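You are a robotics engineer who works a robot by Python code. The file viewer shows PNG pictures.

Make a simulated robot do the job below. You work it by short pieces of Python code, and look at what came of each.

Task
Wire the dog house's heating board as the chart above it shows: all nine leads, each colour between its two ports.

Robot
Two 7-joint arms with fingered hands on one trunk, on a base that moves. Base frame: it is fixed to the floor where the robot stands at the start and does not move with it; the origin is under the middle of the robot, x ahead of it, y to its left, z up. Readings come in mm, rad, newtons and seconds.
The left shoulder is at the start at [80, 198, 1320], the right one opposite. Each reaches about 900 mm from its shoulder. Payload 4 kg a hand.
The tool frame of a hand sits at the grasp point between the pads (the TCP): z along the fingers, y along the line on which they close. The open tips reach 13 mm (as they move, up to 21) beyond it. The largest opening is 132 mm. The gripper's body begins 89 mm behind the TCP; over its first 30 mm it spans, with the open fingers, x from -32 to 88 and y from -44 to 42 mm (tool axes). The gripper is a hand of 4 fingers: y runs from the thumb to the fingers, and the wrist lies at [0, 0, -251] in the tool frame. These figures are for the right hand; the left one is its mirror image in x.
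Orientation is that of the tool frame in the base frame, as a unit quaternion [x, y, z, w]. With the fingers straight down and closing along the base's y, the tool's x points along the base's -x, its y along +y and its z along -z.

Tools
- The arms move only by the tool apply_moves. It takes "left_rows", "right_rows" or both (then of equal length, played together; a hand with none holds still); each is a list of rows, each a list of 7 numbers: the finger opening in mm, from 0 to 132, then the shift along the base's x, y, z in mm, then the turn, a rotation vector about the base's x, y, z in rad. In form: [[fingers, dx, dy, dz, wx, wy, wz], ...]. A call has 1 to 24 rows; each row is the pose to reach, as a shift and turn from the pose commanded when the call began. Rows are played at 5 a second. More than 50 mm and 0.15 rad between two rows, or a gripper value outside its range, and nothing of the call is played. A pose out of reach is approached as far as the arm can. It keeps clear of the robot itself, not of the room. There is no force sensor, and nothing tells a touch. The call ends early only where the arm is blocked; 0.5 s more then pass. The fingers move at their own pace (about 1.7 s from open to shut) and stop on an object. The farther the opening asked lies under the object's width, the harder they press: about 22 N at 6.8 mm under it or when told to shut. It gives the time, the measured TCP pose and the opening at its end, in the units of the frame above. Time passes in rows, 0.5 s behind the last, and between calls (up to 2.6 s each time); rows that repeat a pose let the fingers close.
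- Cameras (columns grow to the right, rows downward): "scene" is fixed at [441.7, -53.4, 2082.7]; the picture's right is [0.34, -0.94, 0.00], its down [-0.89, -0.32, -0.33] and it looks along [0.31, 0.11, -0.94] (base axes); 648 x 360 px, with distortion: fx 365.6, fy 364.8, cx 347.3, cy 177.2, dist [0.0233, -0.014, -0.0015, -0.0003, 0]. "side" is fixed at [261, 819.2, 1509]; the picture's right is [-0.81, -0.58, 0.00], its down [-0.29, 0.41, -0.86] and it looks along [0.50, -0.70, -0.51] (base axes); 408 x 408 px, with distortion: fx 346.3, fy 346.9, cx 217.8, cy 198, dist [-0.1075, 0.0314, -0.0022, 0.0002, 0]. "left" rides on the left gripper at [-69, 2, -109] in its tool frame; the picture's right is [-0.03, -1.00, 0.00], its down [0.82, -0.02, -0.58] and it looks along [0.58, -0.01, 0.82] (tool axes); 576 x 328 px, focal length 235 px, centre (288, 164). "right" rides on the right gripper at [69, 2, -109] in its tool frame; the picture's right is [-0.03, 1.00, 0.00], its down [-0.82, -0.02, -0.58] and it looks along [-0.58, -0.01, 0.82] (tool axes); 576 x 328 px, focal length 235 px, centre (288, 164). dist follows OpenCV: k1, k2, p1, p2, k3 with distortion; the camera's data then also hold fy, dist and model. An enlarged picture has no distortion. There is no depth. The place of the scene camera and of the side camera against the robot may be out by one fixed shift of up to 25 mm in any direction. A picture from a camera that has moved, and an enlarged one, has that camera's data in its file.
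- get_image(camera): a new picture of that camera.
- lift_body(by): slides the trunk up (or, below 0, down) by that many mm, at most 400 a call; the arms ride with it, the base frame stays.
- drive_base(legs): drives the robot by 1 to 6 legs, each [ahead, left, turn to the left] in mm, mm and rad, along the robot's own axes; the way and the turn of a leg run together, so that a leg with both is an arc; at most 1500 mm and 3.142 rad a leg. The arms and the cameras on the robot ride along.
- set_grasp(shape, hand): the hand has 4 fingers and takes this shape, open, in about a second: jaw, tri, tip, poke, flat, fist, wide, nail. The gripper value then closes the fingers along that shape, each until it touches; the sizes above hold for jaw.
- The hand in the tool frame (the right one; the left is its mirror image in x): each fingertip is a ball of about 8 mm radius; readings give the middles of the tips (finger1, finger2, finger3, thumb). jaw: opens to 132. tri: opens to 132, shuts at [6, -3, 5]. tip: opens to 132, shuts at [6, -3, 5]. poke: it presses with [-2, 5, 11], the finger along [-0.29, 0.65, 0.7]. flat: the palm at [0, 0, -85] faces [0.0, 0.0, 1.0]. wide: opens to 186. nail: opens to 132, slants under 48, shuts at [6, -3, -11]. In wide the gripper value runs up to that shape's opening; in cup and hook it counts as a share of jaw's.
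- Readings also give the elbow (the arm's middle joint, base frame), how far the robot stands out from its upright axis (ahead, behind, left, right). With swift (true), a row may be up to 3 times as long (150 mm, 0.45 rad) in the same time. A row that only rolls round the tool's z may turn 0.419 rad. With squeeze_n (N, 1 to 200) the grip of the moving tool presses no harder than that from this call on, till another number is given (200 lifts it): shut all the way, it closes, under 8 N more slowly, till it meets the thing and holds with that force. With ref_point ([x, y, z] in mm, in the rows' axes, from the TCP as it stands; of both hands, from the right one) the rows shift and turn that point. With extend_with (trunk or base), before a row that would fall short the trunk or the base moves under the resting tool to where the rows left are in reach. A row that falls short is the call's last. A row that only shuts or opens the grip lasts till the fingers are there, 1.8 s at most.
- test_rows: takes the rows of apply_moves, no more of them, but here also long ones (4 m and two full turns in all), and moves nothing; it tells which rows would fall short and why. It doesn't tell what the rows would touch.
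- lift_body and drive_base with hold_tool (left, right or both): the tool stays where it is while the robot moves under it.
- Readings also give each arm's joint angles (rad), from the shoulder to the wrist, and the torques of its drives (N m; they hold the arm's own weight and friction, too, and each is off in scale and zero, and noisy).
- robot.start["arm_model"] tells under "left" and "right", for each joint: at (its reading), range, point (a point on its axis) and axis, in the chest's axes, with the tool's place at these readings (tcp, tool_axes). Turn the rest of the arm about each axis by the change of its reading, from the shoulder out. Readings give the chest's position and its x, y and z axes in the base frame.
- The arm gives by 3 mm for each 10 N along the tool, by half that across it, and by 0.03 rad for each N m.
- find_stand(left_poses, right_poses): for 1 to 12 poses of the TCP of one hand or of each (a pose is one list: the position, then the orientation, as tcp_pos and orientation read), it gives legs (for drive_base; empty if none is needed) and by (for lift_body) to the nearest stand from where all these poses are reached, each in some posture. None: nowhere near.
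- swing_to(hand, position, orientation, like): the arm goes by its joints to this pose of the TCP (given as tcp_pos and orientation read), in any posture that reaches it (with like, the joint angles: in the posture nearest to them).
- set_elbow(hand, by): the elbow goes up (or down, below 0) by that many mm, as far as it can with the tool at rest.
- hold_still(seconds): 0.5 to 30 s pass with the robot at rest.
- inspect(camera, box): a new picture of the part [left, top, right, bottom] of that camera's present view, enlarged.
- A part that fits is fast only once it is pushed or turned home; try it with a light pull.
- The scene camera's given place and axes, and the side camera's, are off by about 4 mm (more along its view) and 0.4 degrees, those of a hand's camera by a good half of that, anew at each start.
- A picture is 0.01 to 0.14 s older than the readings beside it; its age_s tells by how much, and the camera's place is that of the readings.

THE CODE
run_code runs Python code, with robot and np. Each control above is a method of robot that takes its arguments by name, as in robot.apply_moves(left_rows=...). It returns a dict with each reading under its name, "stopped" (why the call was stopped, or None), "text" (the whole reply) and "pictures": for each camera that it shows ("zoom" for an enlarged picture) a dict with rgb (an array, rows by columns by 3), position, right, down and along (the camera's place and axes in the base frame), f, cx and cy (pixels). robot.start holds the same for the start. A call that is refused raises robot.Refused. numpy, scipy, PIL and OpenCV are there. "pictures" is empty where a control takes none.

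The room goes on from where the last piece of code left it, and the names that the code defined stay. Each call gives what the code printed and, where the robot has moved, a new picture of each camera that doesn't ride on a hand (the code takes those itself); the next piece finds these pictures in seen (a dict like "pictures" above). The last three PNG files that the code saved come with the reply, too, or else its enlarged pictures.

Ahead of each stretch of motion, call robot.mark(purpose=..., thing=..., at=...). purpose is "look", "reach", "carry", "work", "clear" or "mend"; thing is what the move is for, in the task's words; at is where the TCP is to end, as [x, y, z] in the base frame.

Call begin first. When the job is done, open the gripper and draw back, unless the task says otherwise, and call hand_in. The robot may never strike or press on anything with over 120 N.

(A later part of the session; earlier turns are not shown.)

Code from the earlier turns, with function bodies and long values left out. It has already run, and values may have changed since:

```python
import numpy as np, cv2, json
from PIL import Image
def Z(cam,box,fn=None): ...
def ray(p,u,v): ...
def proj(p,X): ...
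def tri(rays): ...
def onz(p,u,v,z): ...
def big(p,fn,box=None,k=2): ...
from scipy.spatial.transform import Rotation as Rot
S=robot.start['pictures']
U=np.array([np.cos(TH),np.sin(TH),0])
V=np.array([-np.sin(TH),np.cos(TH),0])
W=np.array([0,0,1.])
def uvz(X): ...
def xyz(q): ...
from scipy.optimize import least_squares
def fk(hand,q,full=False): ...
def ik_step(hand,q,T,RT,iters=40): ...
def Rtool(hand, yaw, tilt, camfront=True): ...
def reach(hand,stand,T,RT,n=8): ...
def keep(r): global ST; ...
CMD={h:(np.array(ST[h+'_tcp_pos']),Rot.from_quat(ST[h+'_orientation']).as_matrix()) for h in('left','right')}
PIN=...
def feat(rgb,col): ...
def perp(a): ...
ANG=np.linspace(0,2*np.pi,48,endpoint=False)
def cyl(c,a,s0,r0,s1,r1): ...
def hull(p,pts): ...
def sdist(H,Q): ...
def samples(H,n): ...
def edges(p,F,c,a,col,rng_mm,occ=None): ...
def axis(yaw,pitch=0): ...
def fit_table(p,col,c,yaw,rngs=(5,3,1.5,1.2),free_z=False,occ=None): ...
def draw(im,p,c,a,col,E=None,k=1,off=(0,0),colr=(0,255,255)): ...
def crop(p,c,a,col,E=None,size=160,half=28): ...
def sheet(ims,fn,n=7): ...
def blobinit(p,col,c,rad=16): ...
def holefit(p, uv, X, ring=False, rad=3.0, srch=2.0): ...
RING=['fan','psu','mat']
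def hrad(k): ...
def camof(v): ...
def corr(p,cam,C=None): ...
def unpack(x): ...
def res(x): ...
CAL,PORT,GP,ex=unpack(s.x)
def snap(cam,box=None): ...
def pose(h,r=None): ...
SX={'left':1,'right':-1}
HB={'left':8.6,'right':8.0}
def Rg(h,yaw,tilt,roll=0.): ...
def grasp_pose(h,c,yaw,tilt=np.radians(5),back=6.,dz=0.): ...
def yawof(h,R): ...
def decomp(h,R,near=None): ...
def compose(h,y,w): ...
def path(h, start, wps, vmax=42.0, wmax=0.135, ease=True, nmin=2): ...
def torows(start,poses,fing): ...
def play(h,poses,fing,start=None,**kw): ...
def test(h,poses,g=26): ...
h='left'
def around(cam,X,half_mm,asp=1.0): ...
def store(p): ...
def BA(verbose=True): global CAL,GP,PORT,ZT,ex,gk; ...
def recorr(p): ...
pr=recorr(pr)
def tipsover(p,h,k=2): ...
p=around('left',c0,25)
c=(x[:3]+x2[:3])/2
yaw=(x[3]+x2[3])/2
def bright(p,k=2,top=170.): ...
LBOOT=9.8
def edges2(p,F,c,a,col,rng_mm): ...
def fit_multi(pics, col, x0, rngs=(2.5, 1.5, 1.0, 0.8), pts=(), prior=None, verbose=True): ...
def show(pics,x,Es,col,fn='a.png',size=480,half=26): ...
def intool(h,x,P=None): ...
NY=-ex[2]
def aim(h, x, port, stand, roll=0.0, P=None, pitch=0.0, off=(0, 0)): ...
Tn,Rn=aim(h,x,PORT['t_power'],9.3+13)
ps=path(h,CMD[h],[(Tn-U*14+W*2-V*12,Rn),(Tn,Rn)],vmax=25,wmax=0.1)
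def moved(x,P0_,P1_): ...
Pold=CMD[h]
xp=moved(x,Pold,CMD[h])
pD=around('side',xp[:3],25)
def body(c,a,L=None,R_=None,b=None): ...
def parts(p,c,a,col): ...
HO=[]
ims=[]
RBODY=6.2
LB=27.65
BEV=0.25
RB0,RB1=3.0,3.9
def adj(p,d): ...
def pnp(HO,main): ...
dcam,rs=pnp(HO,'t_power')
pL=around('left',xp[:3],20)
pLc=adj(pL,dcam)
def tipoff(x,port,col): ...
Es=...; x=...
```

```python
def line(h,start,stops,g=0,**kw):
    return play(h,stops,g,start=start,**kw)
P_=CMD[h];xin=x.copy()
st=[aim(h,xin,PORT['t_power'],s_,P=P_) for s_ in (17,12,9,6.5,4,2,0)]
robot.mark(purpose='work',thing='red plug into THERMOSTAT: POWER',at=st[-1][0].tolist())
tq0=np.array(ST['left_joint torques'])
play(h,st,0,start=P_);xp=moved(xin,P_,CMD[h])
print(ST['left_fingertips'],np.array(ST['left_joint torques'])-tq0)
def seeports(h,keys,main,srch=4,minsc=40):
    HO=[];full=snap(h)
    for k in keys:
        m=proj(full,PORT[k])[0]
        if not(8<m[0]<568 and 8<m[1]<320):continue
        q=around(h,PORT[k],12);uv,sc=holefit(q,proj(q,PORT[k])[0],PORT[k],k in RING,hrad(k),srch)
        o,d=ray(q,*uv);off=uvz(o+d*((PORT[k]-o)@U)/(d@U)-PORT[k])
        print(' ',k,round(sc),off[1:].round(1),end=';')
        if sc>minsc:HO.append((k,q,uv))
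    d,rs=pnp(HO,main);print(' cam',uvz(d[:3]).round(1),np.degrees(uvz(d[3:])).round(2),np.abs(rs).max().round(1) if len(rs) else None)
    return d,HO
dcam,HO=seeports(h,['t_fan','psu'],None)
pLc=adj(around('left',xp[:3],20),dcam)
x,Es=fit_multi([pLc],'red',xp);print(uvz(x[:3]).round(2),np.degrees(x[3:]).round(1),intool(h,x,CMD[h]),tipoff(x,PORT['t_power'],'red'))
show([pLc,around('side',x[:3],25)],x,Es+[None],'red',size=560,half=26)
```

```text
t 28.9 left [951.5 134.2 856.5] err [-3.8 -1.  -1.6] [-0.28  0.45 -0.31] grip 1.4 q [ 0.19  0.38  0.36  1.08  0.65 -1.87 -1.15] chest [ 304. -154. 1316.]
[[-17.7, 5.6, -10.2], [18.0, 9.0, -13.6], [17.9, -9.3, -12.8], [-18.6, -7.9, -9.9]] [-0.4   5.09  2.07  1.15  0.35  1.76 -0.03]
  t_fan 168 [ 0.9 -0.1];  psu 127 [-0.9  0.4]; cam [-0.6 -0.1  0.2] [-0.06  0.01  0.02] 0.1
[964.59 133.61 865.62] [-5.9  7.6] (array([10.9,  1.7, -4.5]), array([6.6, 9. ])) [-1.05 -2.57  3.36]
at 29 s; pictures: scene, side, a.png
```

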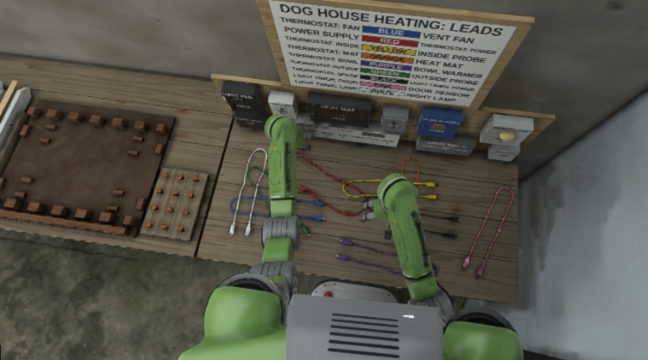

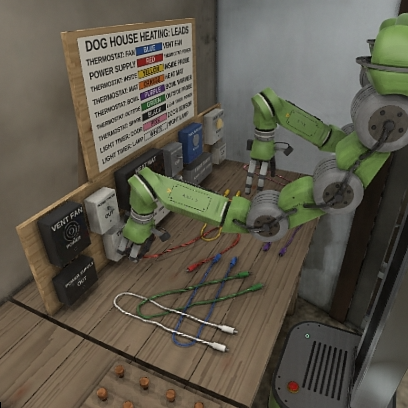

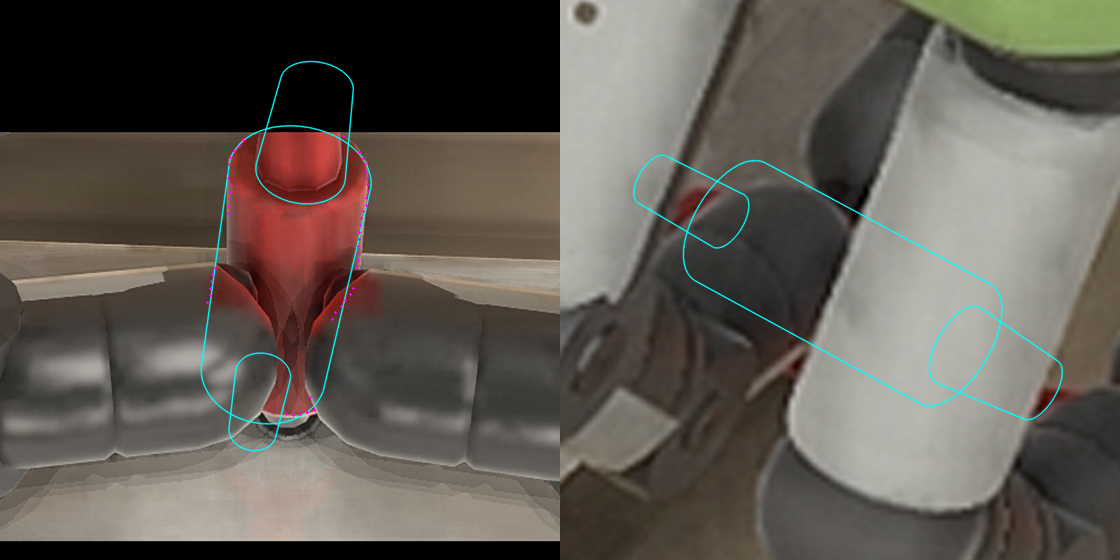

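```python
pL=around('left',x[:3]-U*6,30);pLc=adj(pL,dcam)
Image.fromarray(bright(pL)).save('a.png')
q=around('left',PORT['t_power'],10);im=bright(q,2);qc=adj(q,dcam)
for s_ in (0,):
    H=proj(qc,PORT['t_power']+3*(np.outer(np.cos(ANG),V)+np.outer(np.sin(ANG),W)));cv2.polylines(im,[np.int32((H+.5)*2)],True,(0,255,255),1)
Image.fromarray(im).save('b.png')
Image.fromarray(bright(around('side',x[:3],45))).save('c.png')
```

```text
at 29 s; pictures: a.png, b.png, c.png
```

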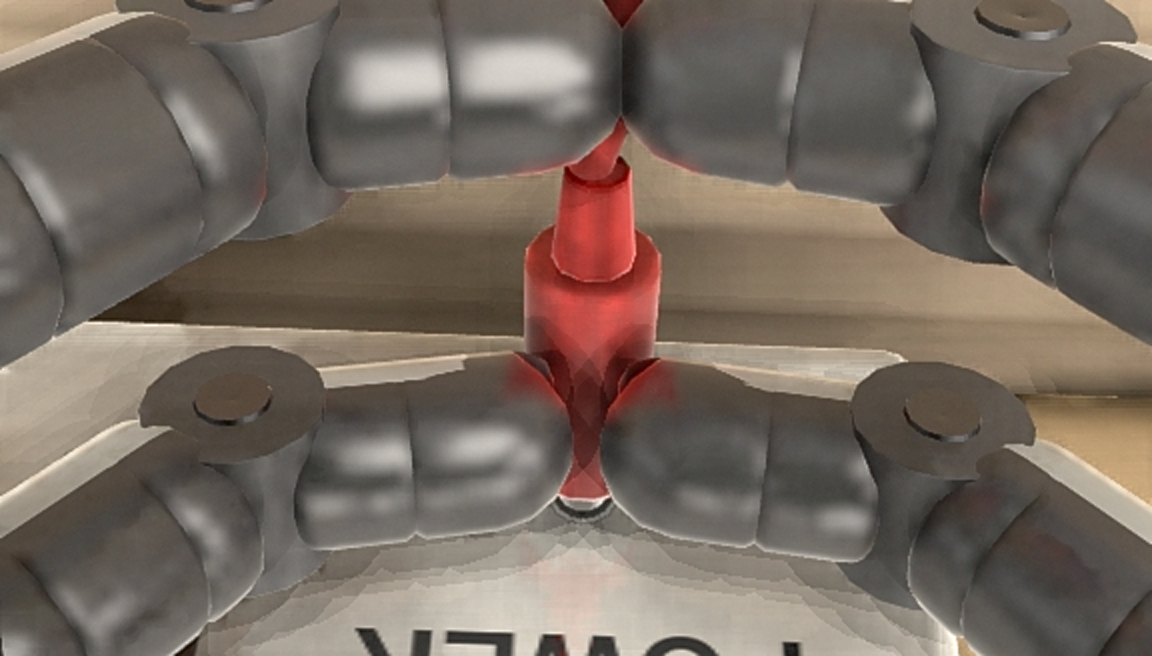

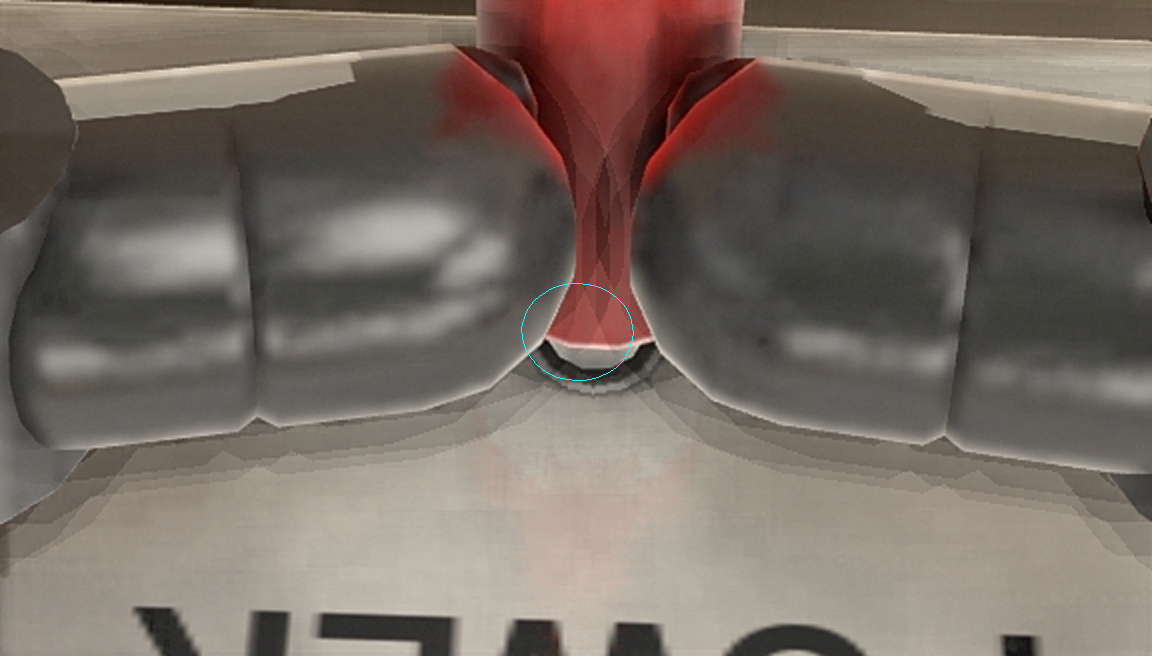

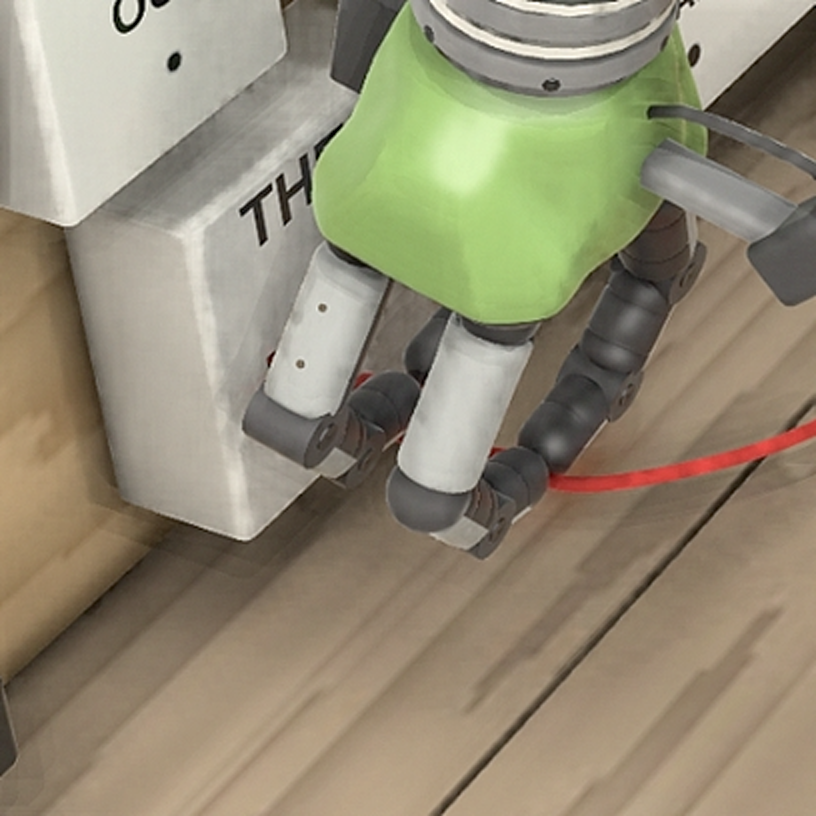

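```python
q=around('left',PORT['t_power']-U*22,22);qc=adj(q,dcam)
x0=np.r_[PORT['t_power']-U*(LB/2+9),0,0]
for dp in (0,0.1,-0.1):
    x0[4]=dp
    x,Es=fit_multi([qc],'red',x0,rngs=(1.5,1,0.6,0.5));print(uvz(x[:3]).round(2),np.degrees(x[3:]).round(1),intool(h,x),tipoff(x,PORT['t_power'],'red'))
show([qc],x,Es,'red',size=900,half=22)
```

```text
[969.75 134.78 860.85] [-0.3  8. ] (array([18.7, -0.5,  0.9]), array([0.7, 8.3])) [ 4.21  0.84 -1.26]
[965.61 134.18 864.5 ] [-2.2  6.3] (array([15.7,  0.2, -3.7]), array([2.6, 9.9])) [ 0.14 -0.52  1.72]
[964.73 133.84 867.2 ] [-4.3 23.9] (array([15.6,  0.5, -6.6]), array([ 4.5, -7.7])) [-2.63 -1.54 11.25]
at 29 s; pictures: a.png
```

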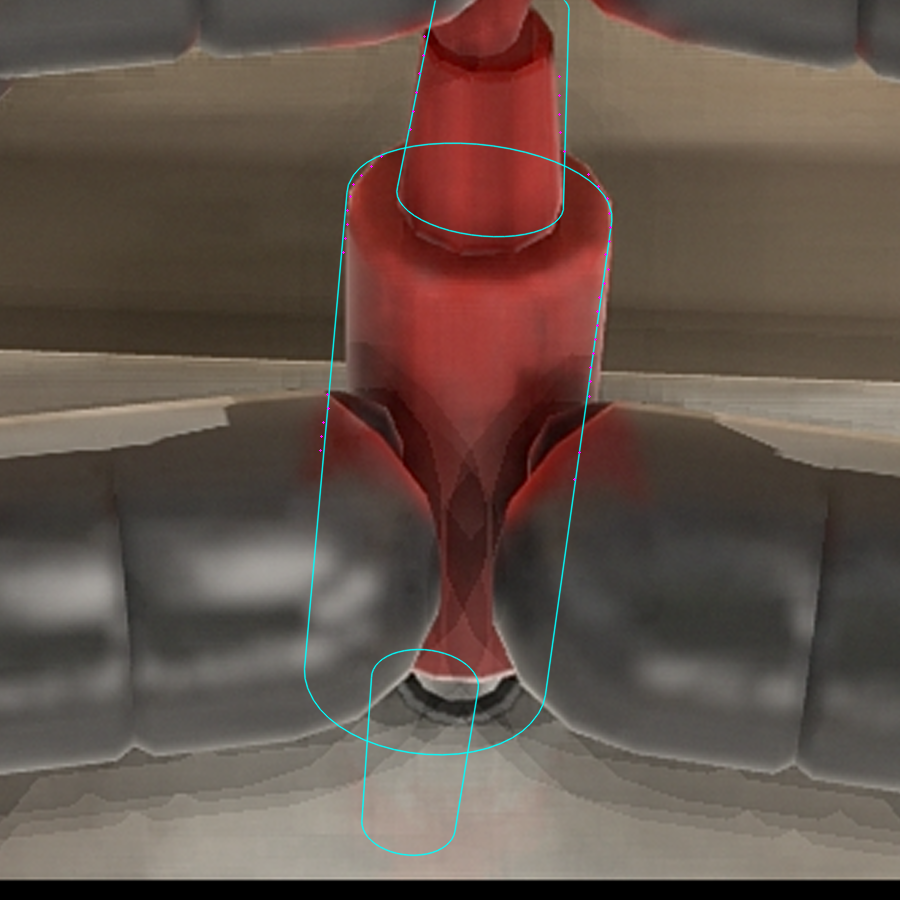

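```python
def uncrop(p,c,pts,size,half):
    k=p['f']/((c-p['position'])@p['along']);m=proj(p,c)[0];sc=size/(2*half*k);off=m-half*k
    return (np.array(pts,float)+.5)/sc-.5+off
Eb=uncrop(qc,x[:3],[(349,190),(347,250),(348,330),(349,385),(611,205),(608,260),(603,340),(600,390),(380,157),(590,175),(420,672),(465,677),(510,671)],900,22)
Eo=uncrop(qc,x[:3],[(424,40),(415,100),(405,170),(553,45),(560,120),(563,190)],900,22)
Ep=uncrop(qc,x[:3],[(486,78)],900,22)
def f(y):
    a=axis(y[3],y[4]);Hs=parts(qc,y[:3],a,'red');e1,e2=perp(a);up=np.cross(e1,a);up*=np.sign(up[2])
    return np.r_[sdist(Hs[0],Eb),sdist(Hs[1],Eo)*.3,(proj(qc,y[:3]-a*(LB/2+LBOOT)+up*2.8)[0]-Ep[0])[1]]
s=least_squares(f,np.r_[PORT['t_power']-U*(LB/2+9),0,0.1],x_scale=[1,1,1,.05,.05]);x=s.x;print(s.fun.round(1))
print(uvz(x[:3]).round(2),np.degrees(x[3:]).round(1),intool(h,x),tipoff(x,PORT['t_power'],'red'))
show([qc],x,[np.vstack([Eb,Eo,Ep])],'red',size=900,half=22)
```

```text
[ 1.1  0.6  0.4  0.1  0.4  0.2  0.8  1.2 -1.1 -1.8  0.3 -0.7 -0.5 -0.6
 -0.4 -0.4 -0.1  0.3  0.2  0.9]
[967.2  134.86 863.02] [0.2 8.8] (array([16.9, -0.5, -1.9]), array([0.2, 7.5])) [1.61 1.13 1.22]
at 29 s; pictures: a.png
```

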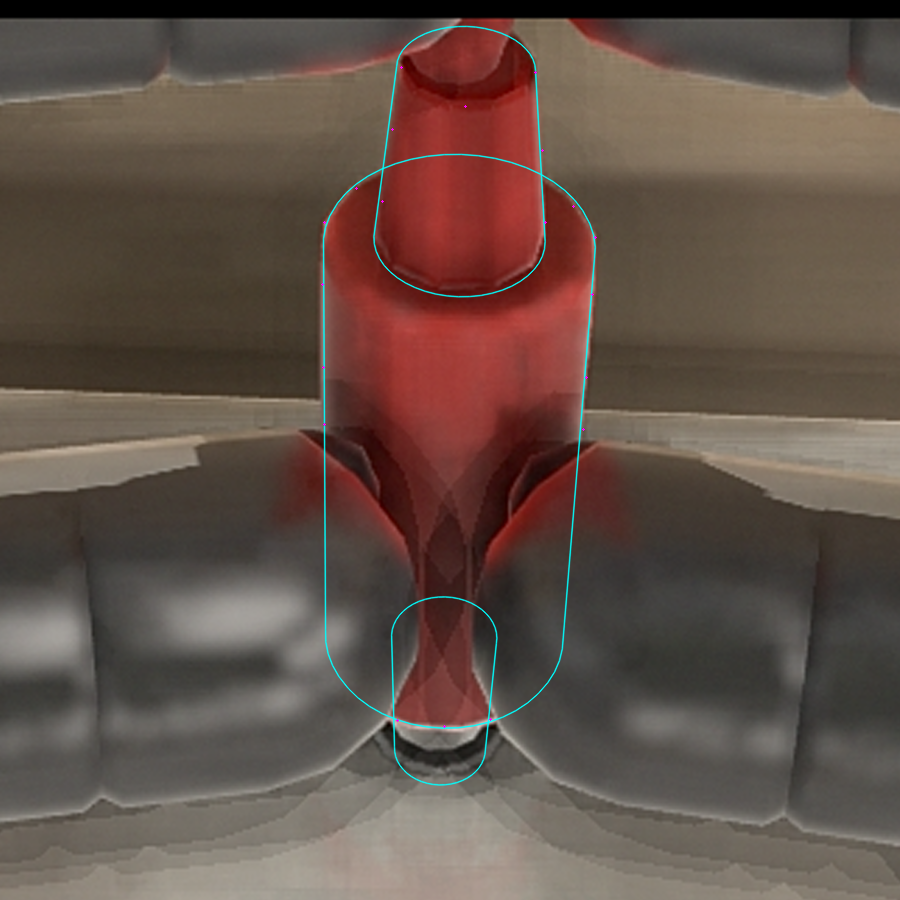

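```python
Tc,Rc=CMD[h]
Tp=xyz([880,133,820.5]);Rp=Rg(h,0,0)
robot.mark(purpose='mend',thing='red lead, slipped plug',at=Tp.tolist())
ps=path(h,CMD[h],[(Tc-U*14+W*1,Rc),(Tc-U*48-W*4,Rg(h,0,np.radians(10))),(Tp,Rp)],vmax=14,wmax=0.06)
play(h,ps+[ps[-1]],[0]*len(ps)+[23],start=CMD[h])
print(ST['left_fingertips'],ST['left_joint torques'])
Image.fromarray(tipsover(snap('left',[180,80,400,240]),h,1.6)).save('b.png')
Image.fromarray(bright(around('side',pose(h)[0],45))).save('c.png')
```

```text
t 31.8 left [880.7 133.  820.5] err [ 0.7 -0.   0. ] [-0.18  0.48 -0.36] grip 23.9 q [ 0.18  0.34  0.41  0.99  0.75 -2.16 -1.  ] chest [ 306. -152. 1316.]
[[-18.0, 18.8, -11.1], [18.4, 20.0, -11.0], [18.3, -20.2, -11.7], [-19.5, -20.6, -11.2]] [-1.49, 14.34, 12.03, 6.61, -0.27, 0.0, -0.14]
at 32 s; pictures: scene, side, b.png, c.png
```

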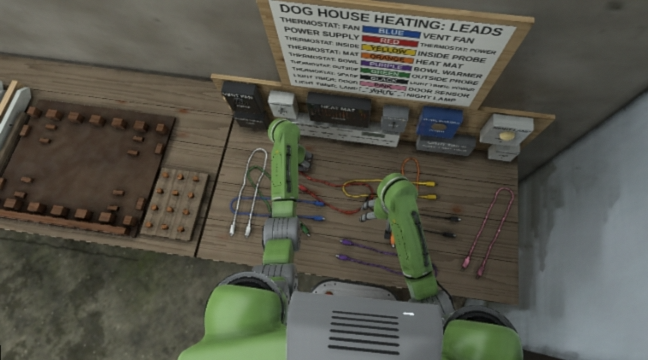

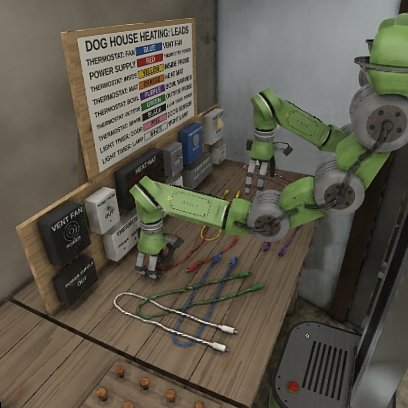

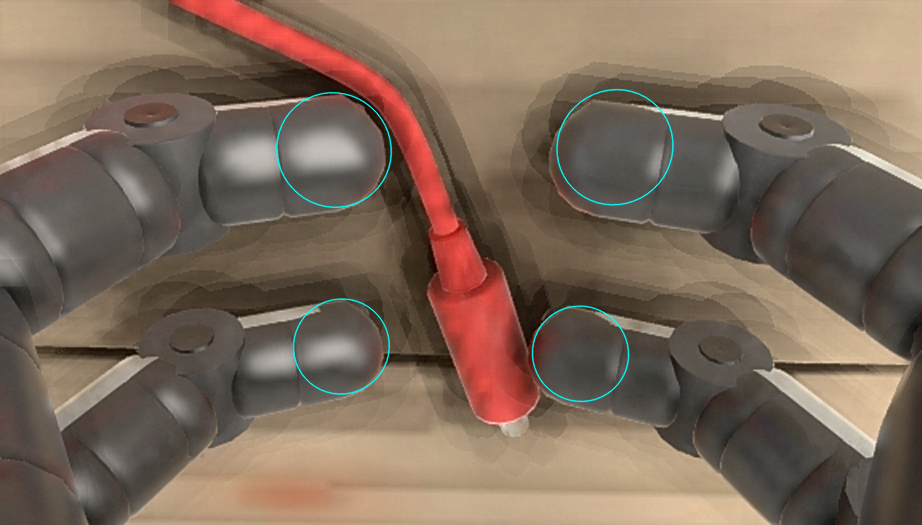

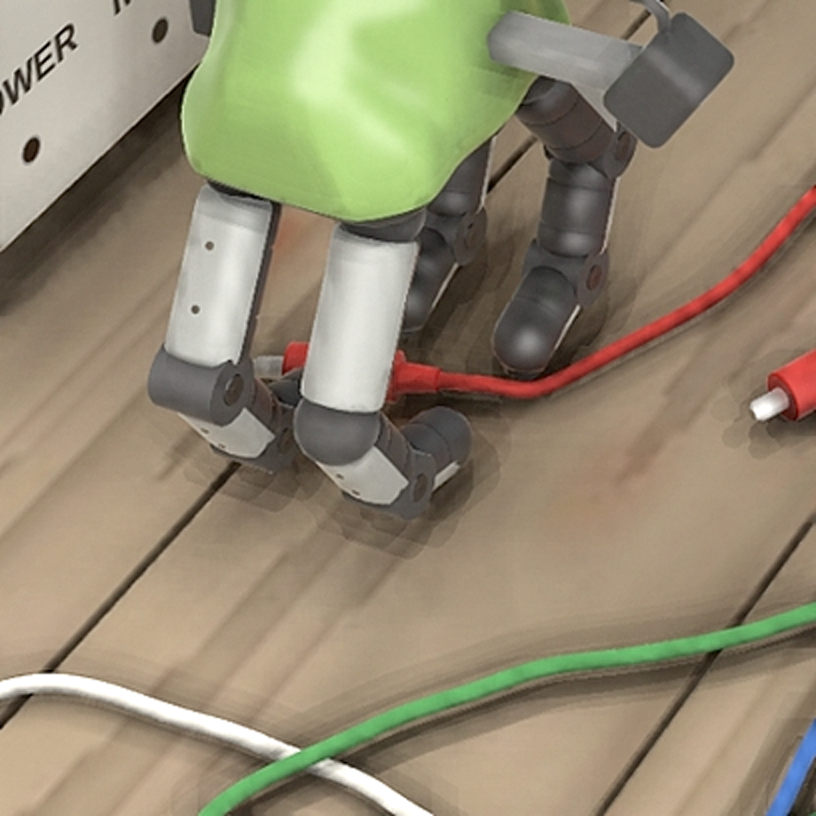

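```python
p=around('left',xyz([898,136,826.5]),25);c0=blobinit(p,'red',xyz([898,136,826.5]))
x,e,E=fit_table(p,'red',c0,np.radians(17),rngs=(3,1.5,1,.8));print(uvz(x[:3]),np.degrees(x[3]),e)
HB['left']=8.2
Tg,Rg_=grasp_pose(h,x[:3],x[3],tilt=0,back=LB/2+7,dz=0.2)
robot.mark(purpose='reach',thing='red lead, first plug',at=Tg.tolist())
ps=path(h,CMD[h],[(Tg,Rg_)],vmax=8,wmax=0.08)
play(h,ps,23,start=CMD[h])
print(ST['left_fingertips'],ST['left_joint torques'])
Image.fromarray(crop(p,x[:3],axis(x[3]),'red',E,400)).save('a.png')
Image.fromarray(tipsover(snap('left',[180,80,400,240]),h,1.6)).save('b.png')
```

```text
[901.78339442 137.54740226 826.50147656] 17.468480310111598 0.17001511532601699
t 33.2 left [864.1 125.  816.8] err [-0.6 -0.9 -1. ] [-0.37  0.44 -0.37] grip 23.9 q [ 0.17  0.25  0.48  1.01  0.77 -2.18 -0.68] chest [ 306. -152. 1316.]
[[-18.0, 18.8, -11.1], [18.4, 20.0, -11.0], [18.3, -20.2, -11.7], [-19.5, -20.6, -11.2]] [-1.21, 13.44, 11.58, 6.28, -0.11, -0.11, -0.12]
at 33 s; pictures: scene, side, a.png, b.png
```

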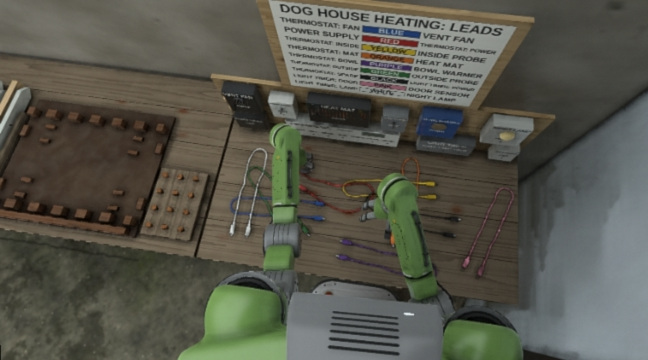

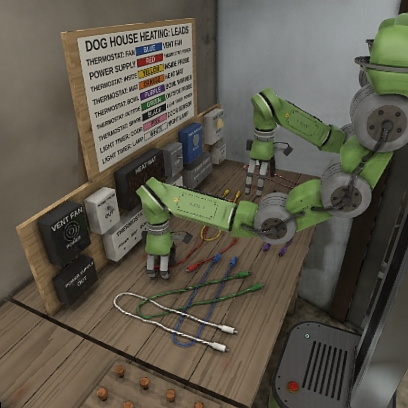

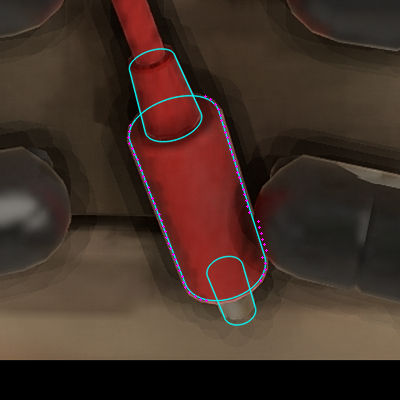

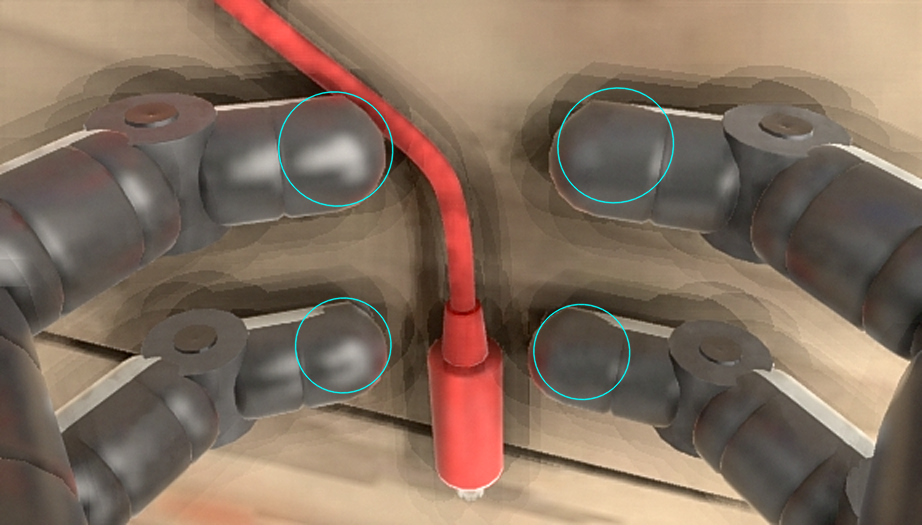

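```python
play(h,[CMD[h]]*5,0,start=CMD[h],squeeze_n=5)
print(ST['left_fingertips'],ST['left_joint torques'])
Image.fromarray(tipsover(snap('left',[200,100,380,230]),h,1.6)).save('b.png')
```

```text
t 35.3 left [864.1 125.2 817.1] err [-0.7 -0.7 -0.7] [-0.26  0.56 -0.37] grip 2.0 q [ 0.17  0.25  0.48  1.01  0.77 -2.18 -0.68] chest [ 306. -153. 1316.]
[[-18.6, 5.4, -10.0], [17.7, 11.0, -11.0], [18.3, -11.0, -11.2], [-19.8, -7.8, -9.9]] [-1.31, 12.93, 11.59, 6.58, -0.28, -0.09, -0.09]
at 35 s; pictures: scene, side, b.png
```

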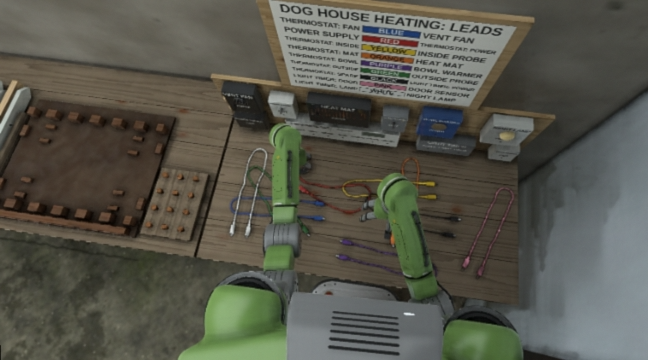

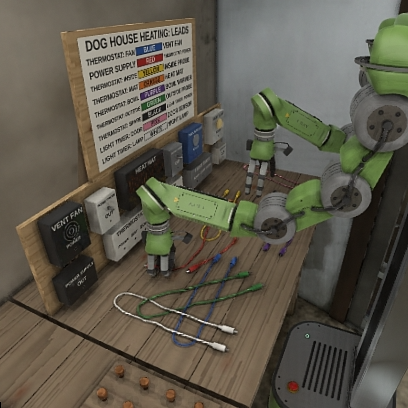

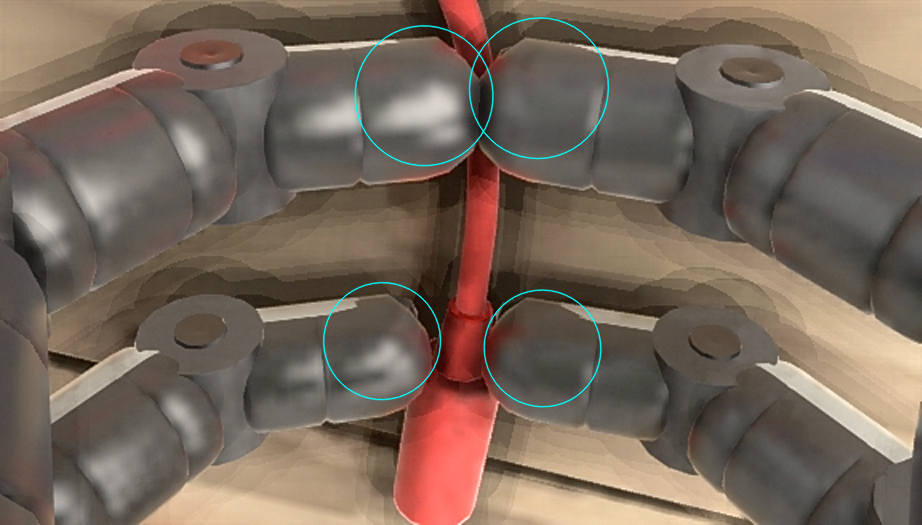

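```python
robot.mark(purpose='carry',thing='red lead to THERMOSTAT: POWER',at=(PORT['t_power']-U*52).tolist())
T0,R0=CMD[h]
play(h,[(T0+W*z,R0) for z in (5,13,21,29,37)],0,start=CMD[h])
print(ST['left_fingertips'],ST['left_joint torques'])
T,R=CMD[h];g=T+R@[38,0,-6]
pL=around('left',g,24);pD=around('side',g,25)
Image.fromarray(bright(pL)).save('a.png');Image.fromarray(bright(pD)).save('b.png')
```

```text
t 36.7 left [864.1 126.1 854.6] err [-0.7  0.2 -0.2] [-0.25  0.45 -0.37] grip 1.9 q [ 0.18  0.25  0.52  1.08  0.88 -2.36 -0.56] chest [ 306. -152. 1316.]
[[-18.6, 5.4, -10.0], [17.7, 11.0, -11.0], [18.3, -11.0, -11.2], [-19.8, -7.8, -9.9]] [-1.51, 14.14, 11.69, 6.38, -0.21, -0.08, -0.1]
at 37 s; pictures: scene, side, a.png, b.png
```

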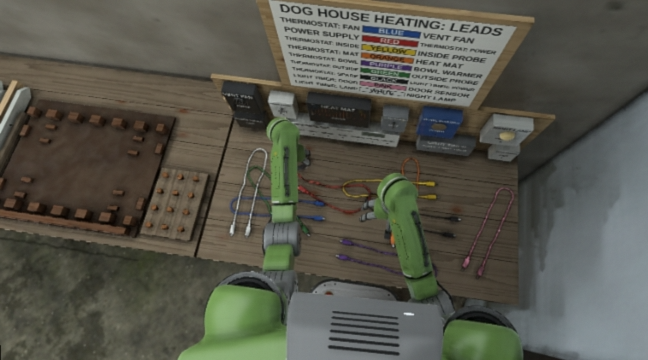

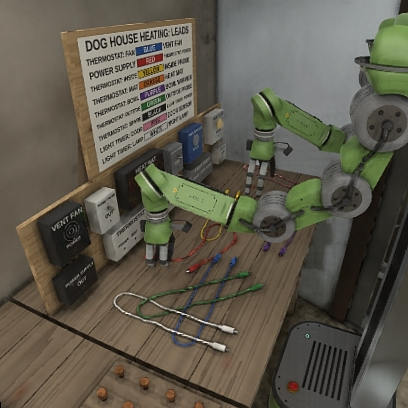

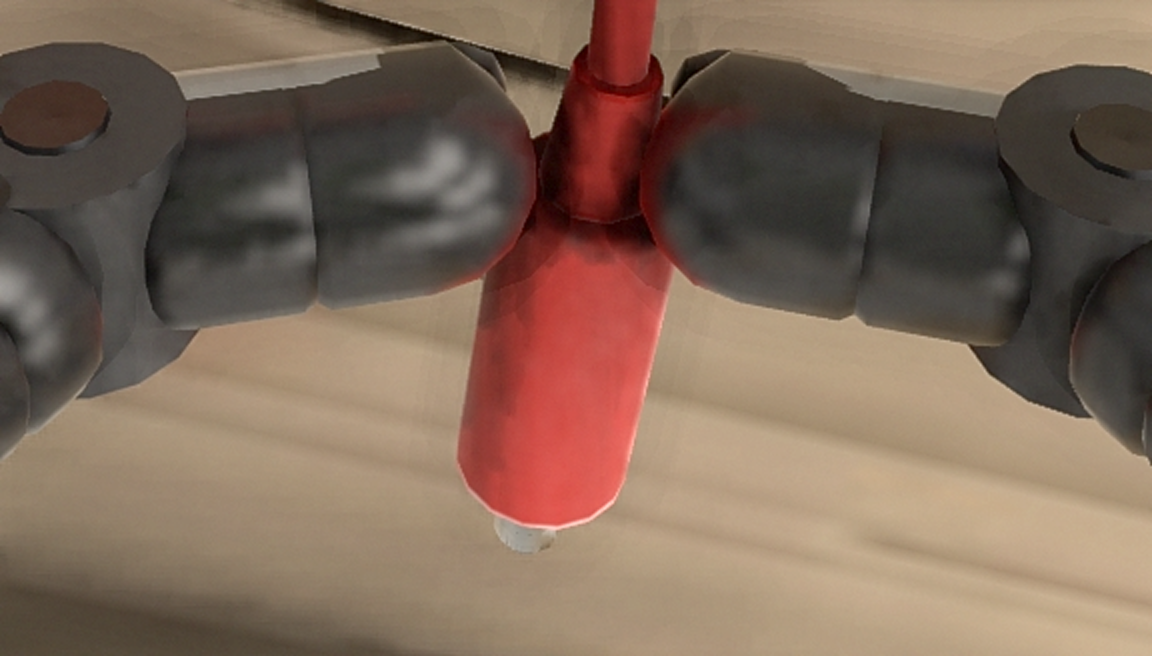

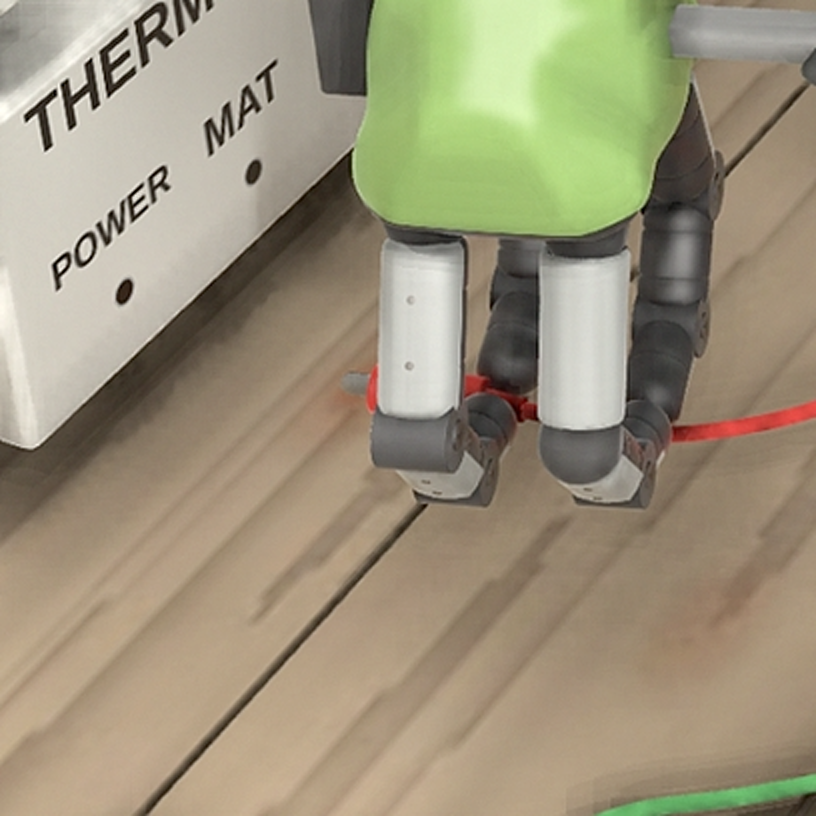

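```python
def fingermask(p,h,rad=9.3):
    T,R=pose(h);m=np.zeros(p['rgb'].shape[:2],np.uint8)
    if p['cam']==h: # hand camera: use its mount, not the noisy readings
        M=np.stack([p['raw']['right'],p['raw']['down'],p['raw']['along']],1);R=M@MOUNT[h].T;T=np.array(p['raw']['position'])-R@np.array([-69*SX[h],2,-109.])
        p=recorr(p)
    sph=np.array([[np.cos(a)*np.cos(b),np.sin(a)*np.cos(b),np.sin(b)] for a in ANG[::2] for b in np.linspace(-1.5,1.5,11)])
    for t in ST[h+'_fingertips']:
        t=np.array(t);s=np.sign(t[1]) if abs(t[1])>1 else 1
        ch=[t,t+[0,s*22,-5],np.array([t[0],s*57,-42]),np.array([t[0],s*36,-85])]
        for a,b,rr in zip(ch[:-1],ch[1:],(rad,rad+1.5,rad+2)):
            pts=T+np.vstack([a+rr*sph,b+rr*sph])@R.T
            if ((pts-p['position'])@p['along']).min()<5:continue
            cv2.fillConvexPoly(m,np.int32(np.clip(hull(p,pts),-3e4,3e4)),1)
    return m>0
MOUNT={}
for h_ in('left','right'):
    R_=Rot.from_quat(robot.start[h_+'_orientation']).as_matrix();q_=S[h_];MOUNT[h_]=R_.T@np.stack([q_['right'],q_['down'],q_['along']],1)
print(MOUNT)
_e2=edges2
def edges2(p,F,c,a,col,rng_mm):
    E,k=_e2(p,F,c,a,col,rng_mm)
    if 'mask' in p and len(E):E=E[~p['mask'][np.int32(E[:,1].round()),np.int32(E[:,0].round())]]
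    return E,k
pL['mask']=fingermask(pL,h);pD['mask']=fingermask(pD,h,8.5)
x0=np.r_[T+R@[38.5,2,-8],np.radians(9),0]
x,Es=fit_multi([pL],'red',x0);print(uvz(x[:3]),np.degrees(x[3:]),intool(h,x,CMD[h]))
x2,Es2=fit_multi([pL,pD],'red',x,pts=[(pD,LB/2+9.3,343/2,381/2)]);print(uvz(x2[:3]),np.degrees(x2[3:]),intool(h,x2,CMD[h]))
show([pL,pD],x,Es+[None],'red',size=560)
Image.fromarray(np.uint8(pL['rgb']*(1+0.8*pL['mask'][...,None]).clip(0,255))).save('b.png')
```

```text
{'left': array([[-0.0237,  0.8163,  0.577 ],
       [-0.9997, -0.0202, -0.0124],
       [ 0.0015, -0.5772,  0.8166]]), 'right': array([[-2.64053900e-02, -8.16713165e-01, -5.76436632e-01],
       [ 9.99702695e-01, -2.17434176e-02, -1.49316840e-02],
       [-2.94986525e-04, -5.76682417e-01,  8.16984042e-01]])}
[896.71155695 135.01646573 865.51291907] [10.00029783 -2.2198585 ] (array([ 33.2,   0.9, -10.7]), array([7.5, 2.2]))
[896.88148858 135.05978695 865.38893766] [10.3216439  -3.79925065] (array([ 33.4,   0.9, -10.6]), array([7.1, 3.8]))
at 37 s; pictures: a.png, b.png
```

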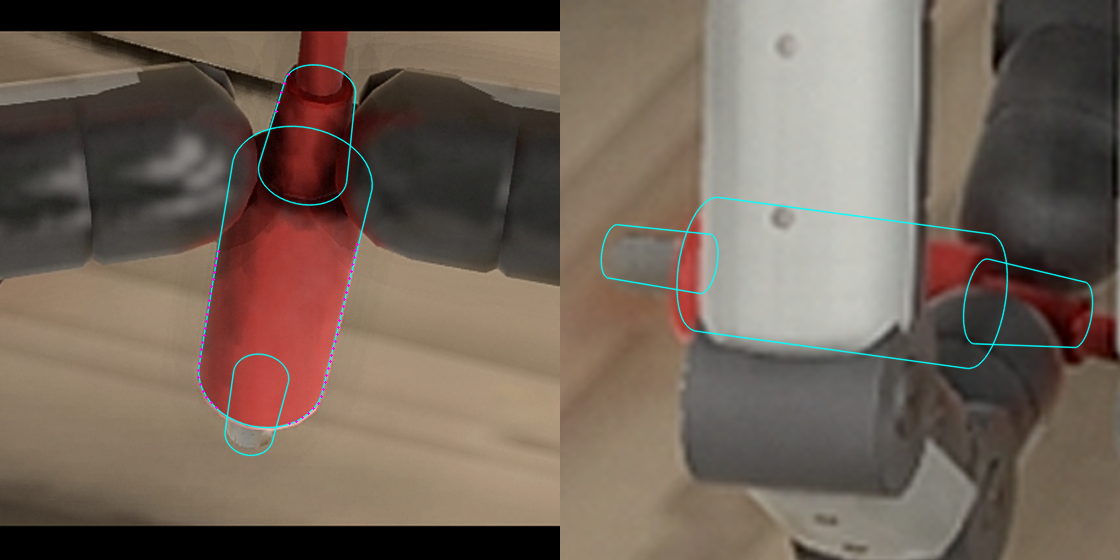

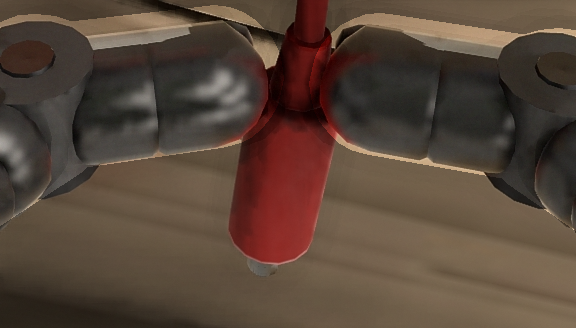

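```python
x=x2
Tn,Rn=aim(h,x,PORT['t_power'],9.3+10)
robot.mark(purpose='carry',thing='red lead to THERMOSTAT: POWER',at=(Tn+U*19).tolist())
ps=path(h,CMD[h],[(Tn,Rn)],vmax=18,wmax=0.07)
Pold=CMD[h];play(h,ps,0,start=CMD[h],squeeze_n=10);xp=moved(x,Pold,CMD[h])
print(ST['left_fingertips'])
def measure(h,col,key,xp,others,fn='a.png',rngs=(2.5,1.5,1.0,0.7),prior=None,srch=4):
    dcam,HO=seeports(h,others,key,srch=srch)
    q=around(h,xp[:3]+U*3,24);m=fingermask(q,h);qc=adj(q,dcam);qc['mask']=m
    x,Es=fit_multi([qc],col,xp,rngs=rngs,prior=prior)
    print('plug',uvz(x[:3]).round(1),np.degrees(x[3:]).round(1),'tool',intool(h,x,CMD[h]),'tip',tipoff(x,PORT[key],col))
    q2=around('side',x[:3],25)
    ims=[]
    for p_,E in((qc,Es[0]),(q2,None)):
        pb=dict(p_,rgb=bright(p_,1,200.))
        H=proj(p_,PORT[key]+hrad(key)*(np.outer(np.cos(ANG),V)+np.outer(np.sin(ANG),W)));cv2.polylines(pb['rgb'],[np.int32(H*16)],True,(255,255,0),1,cv2.LINE_AA,4)
        ims.append(crop(pb,x[:3],axis(x[3],x[4]),col,E,560,34 if E is None else 26))
    sheet(ims,fn)
    return x,qc,dcam
x,qc,dcam=measure(h,'red','t_power',xp,['t_power','t_fan','psu','t_bowl'])
```

```text
t 38.1 left [923.2 130.4 852.1] err [ 0.4 -0.5 -0.5] [-0.34  0.72 -0.07] grip 0.8 q [ 0.17  0.47  0.35  0.95  0.74 -2.13 -0.88] chest [ 306. -152. 1316.]
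[[-17.2, 5.2, -9.4], [17.8, 10.1, -12.3], [18.8, -11.0, -11.7], [-19.8, -7.8, -9.9]]
  t_power 124 [ 2.1 -0.9];  t_fan 175 [ 1.7 -1.3];  psu 79 [ 0.9 -1.1];  t_bowl 10 [-4.5 -3.5]; cam [-0.4 -2.6  1. ] [ 0.09 -0.07  0.17] 0.9
plug [957.4 133.4 862.8] [0.4 6. ] tool (array([35.3,  1.7, -7.9]), array([ 6.5, -2.3])) tip [-8.02 -0.22 -0.08]
at 38 s; pictures: scene, side, a.png
```

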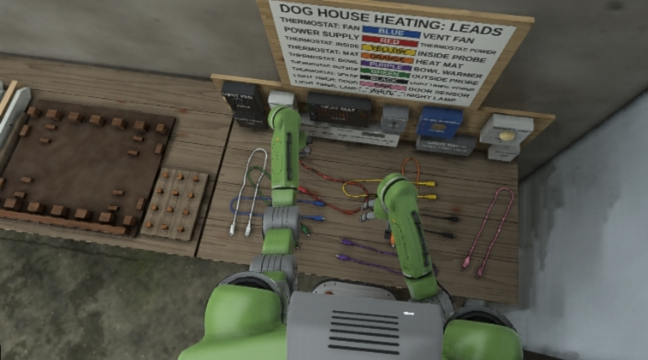

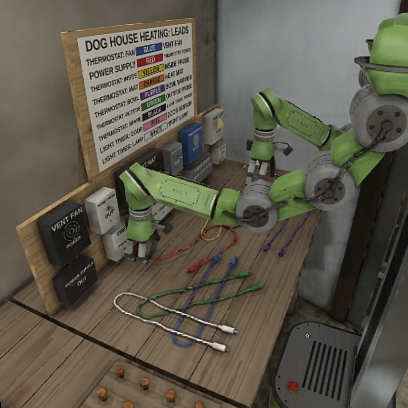

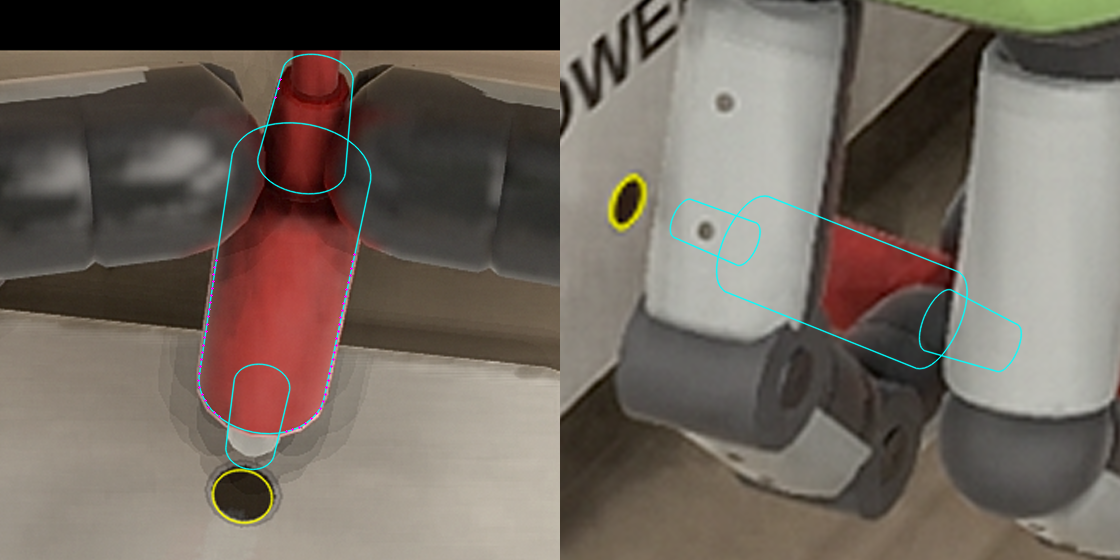

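```python
def topline(p,x,fn=None,size=900):
    # strip along the plug's axis, with ticks in mm along the top of the boot, body and pin
    a=axis(x[3],x[4]);o=p['position']-x[:3];up=o-a*(o@a);up/=np.linalg.norm(up)
    im=crop(dict(p,rgb=bright(p,1,170.)),x[:3],a,'red',None,size,26)
    k=p['f']/((x[:3]-p['position'])@p['along']);m=proj(p,x[:3])[0];sc=size/(2*26*k);off=m-26*k
    for s_,r_ in [(-LB/2-d,RB0) for d in(8,9,10,11,12)]+[(-LB/2,RB1)]+[(LB/2+d,2.75) for d in(7,8,9,10)]:
        q=(proj(p,x[:3]+a*s_+up*r_)[0]-off+.5)*sc-.5;cv2.line(im,(int(q[0])-12,int(round(q[1]))),(int(q[0])+12,int(round(q[1]))),(0,255,0),1)
        cv2.putText(im,'%d'%round(abs(s_)-LB/2),(int(q[0])+70,int(q[1])+4),0,0.4,(0,255,0),1)
    return im[:,size//4:3*size//4]
ims=[]
for pic,c0_,y0 in ((pr,GP['red1'],np.radians(65)),(p,xyz([901.8,137.5,826.5]),np.radians(17.5))):
    xx,Es=fit_multi([pic],'red',np.r_[c0_,y0,0],prior=lambda y:[(y[2]-826.5)*10,y[4]*300]);ims.append(topline(pic,xx))
ims.append(topline(qc,x))
sheet(ims,'a.png')
```

```text
at 38 s; pictures: a.png
```

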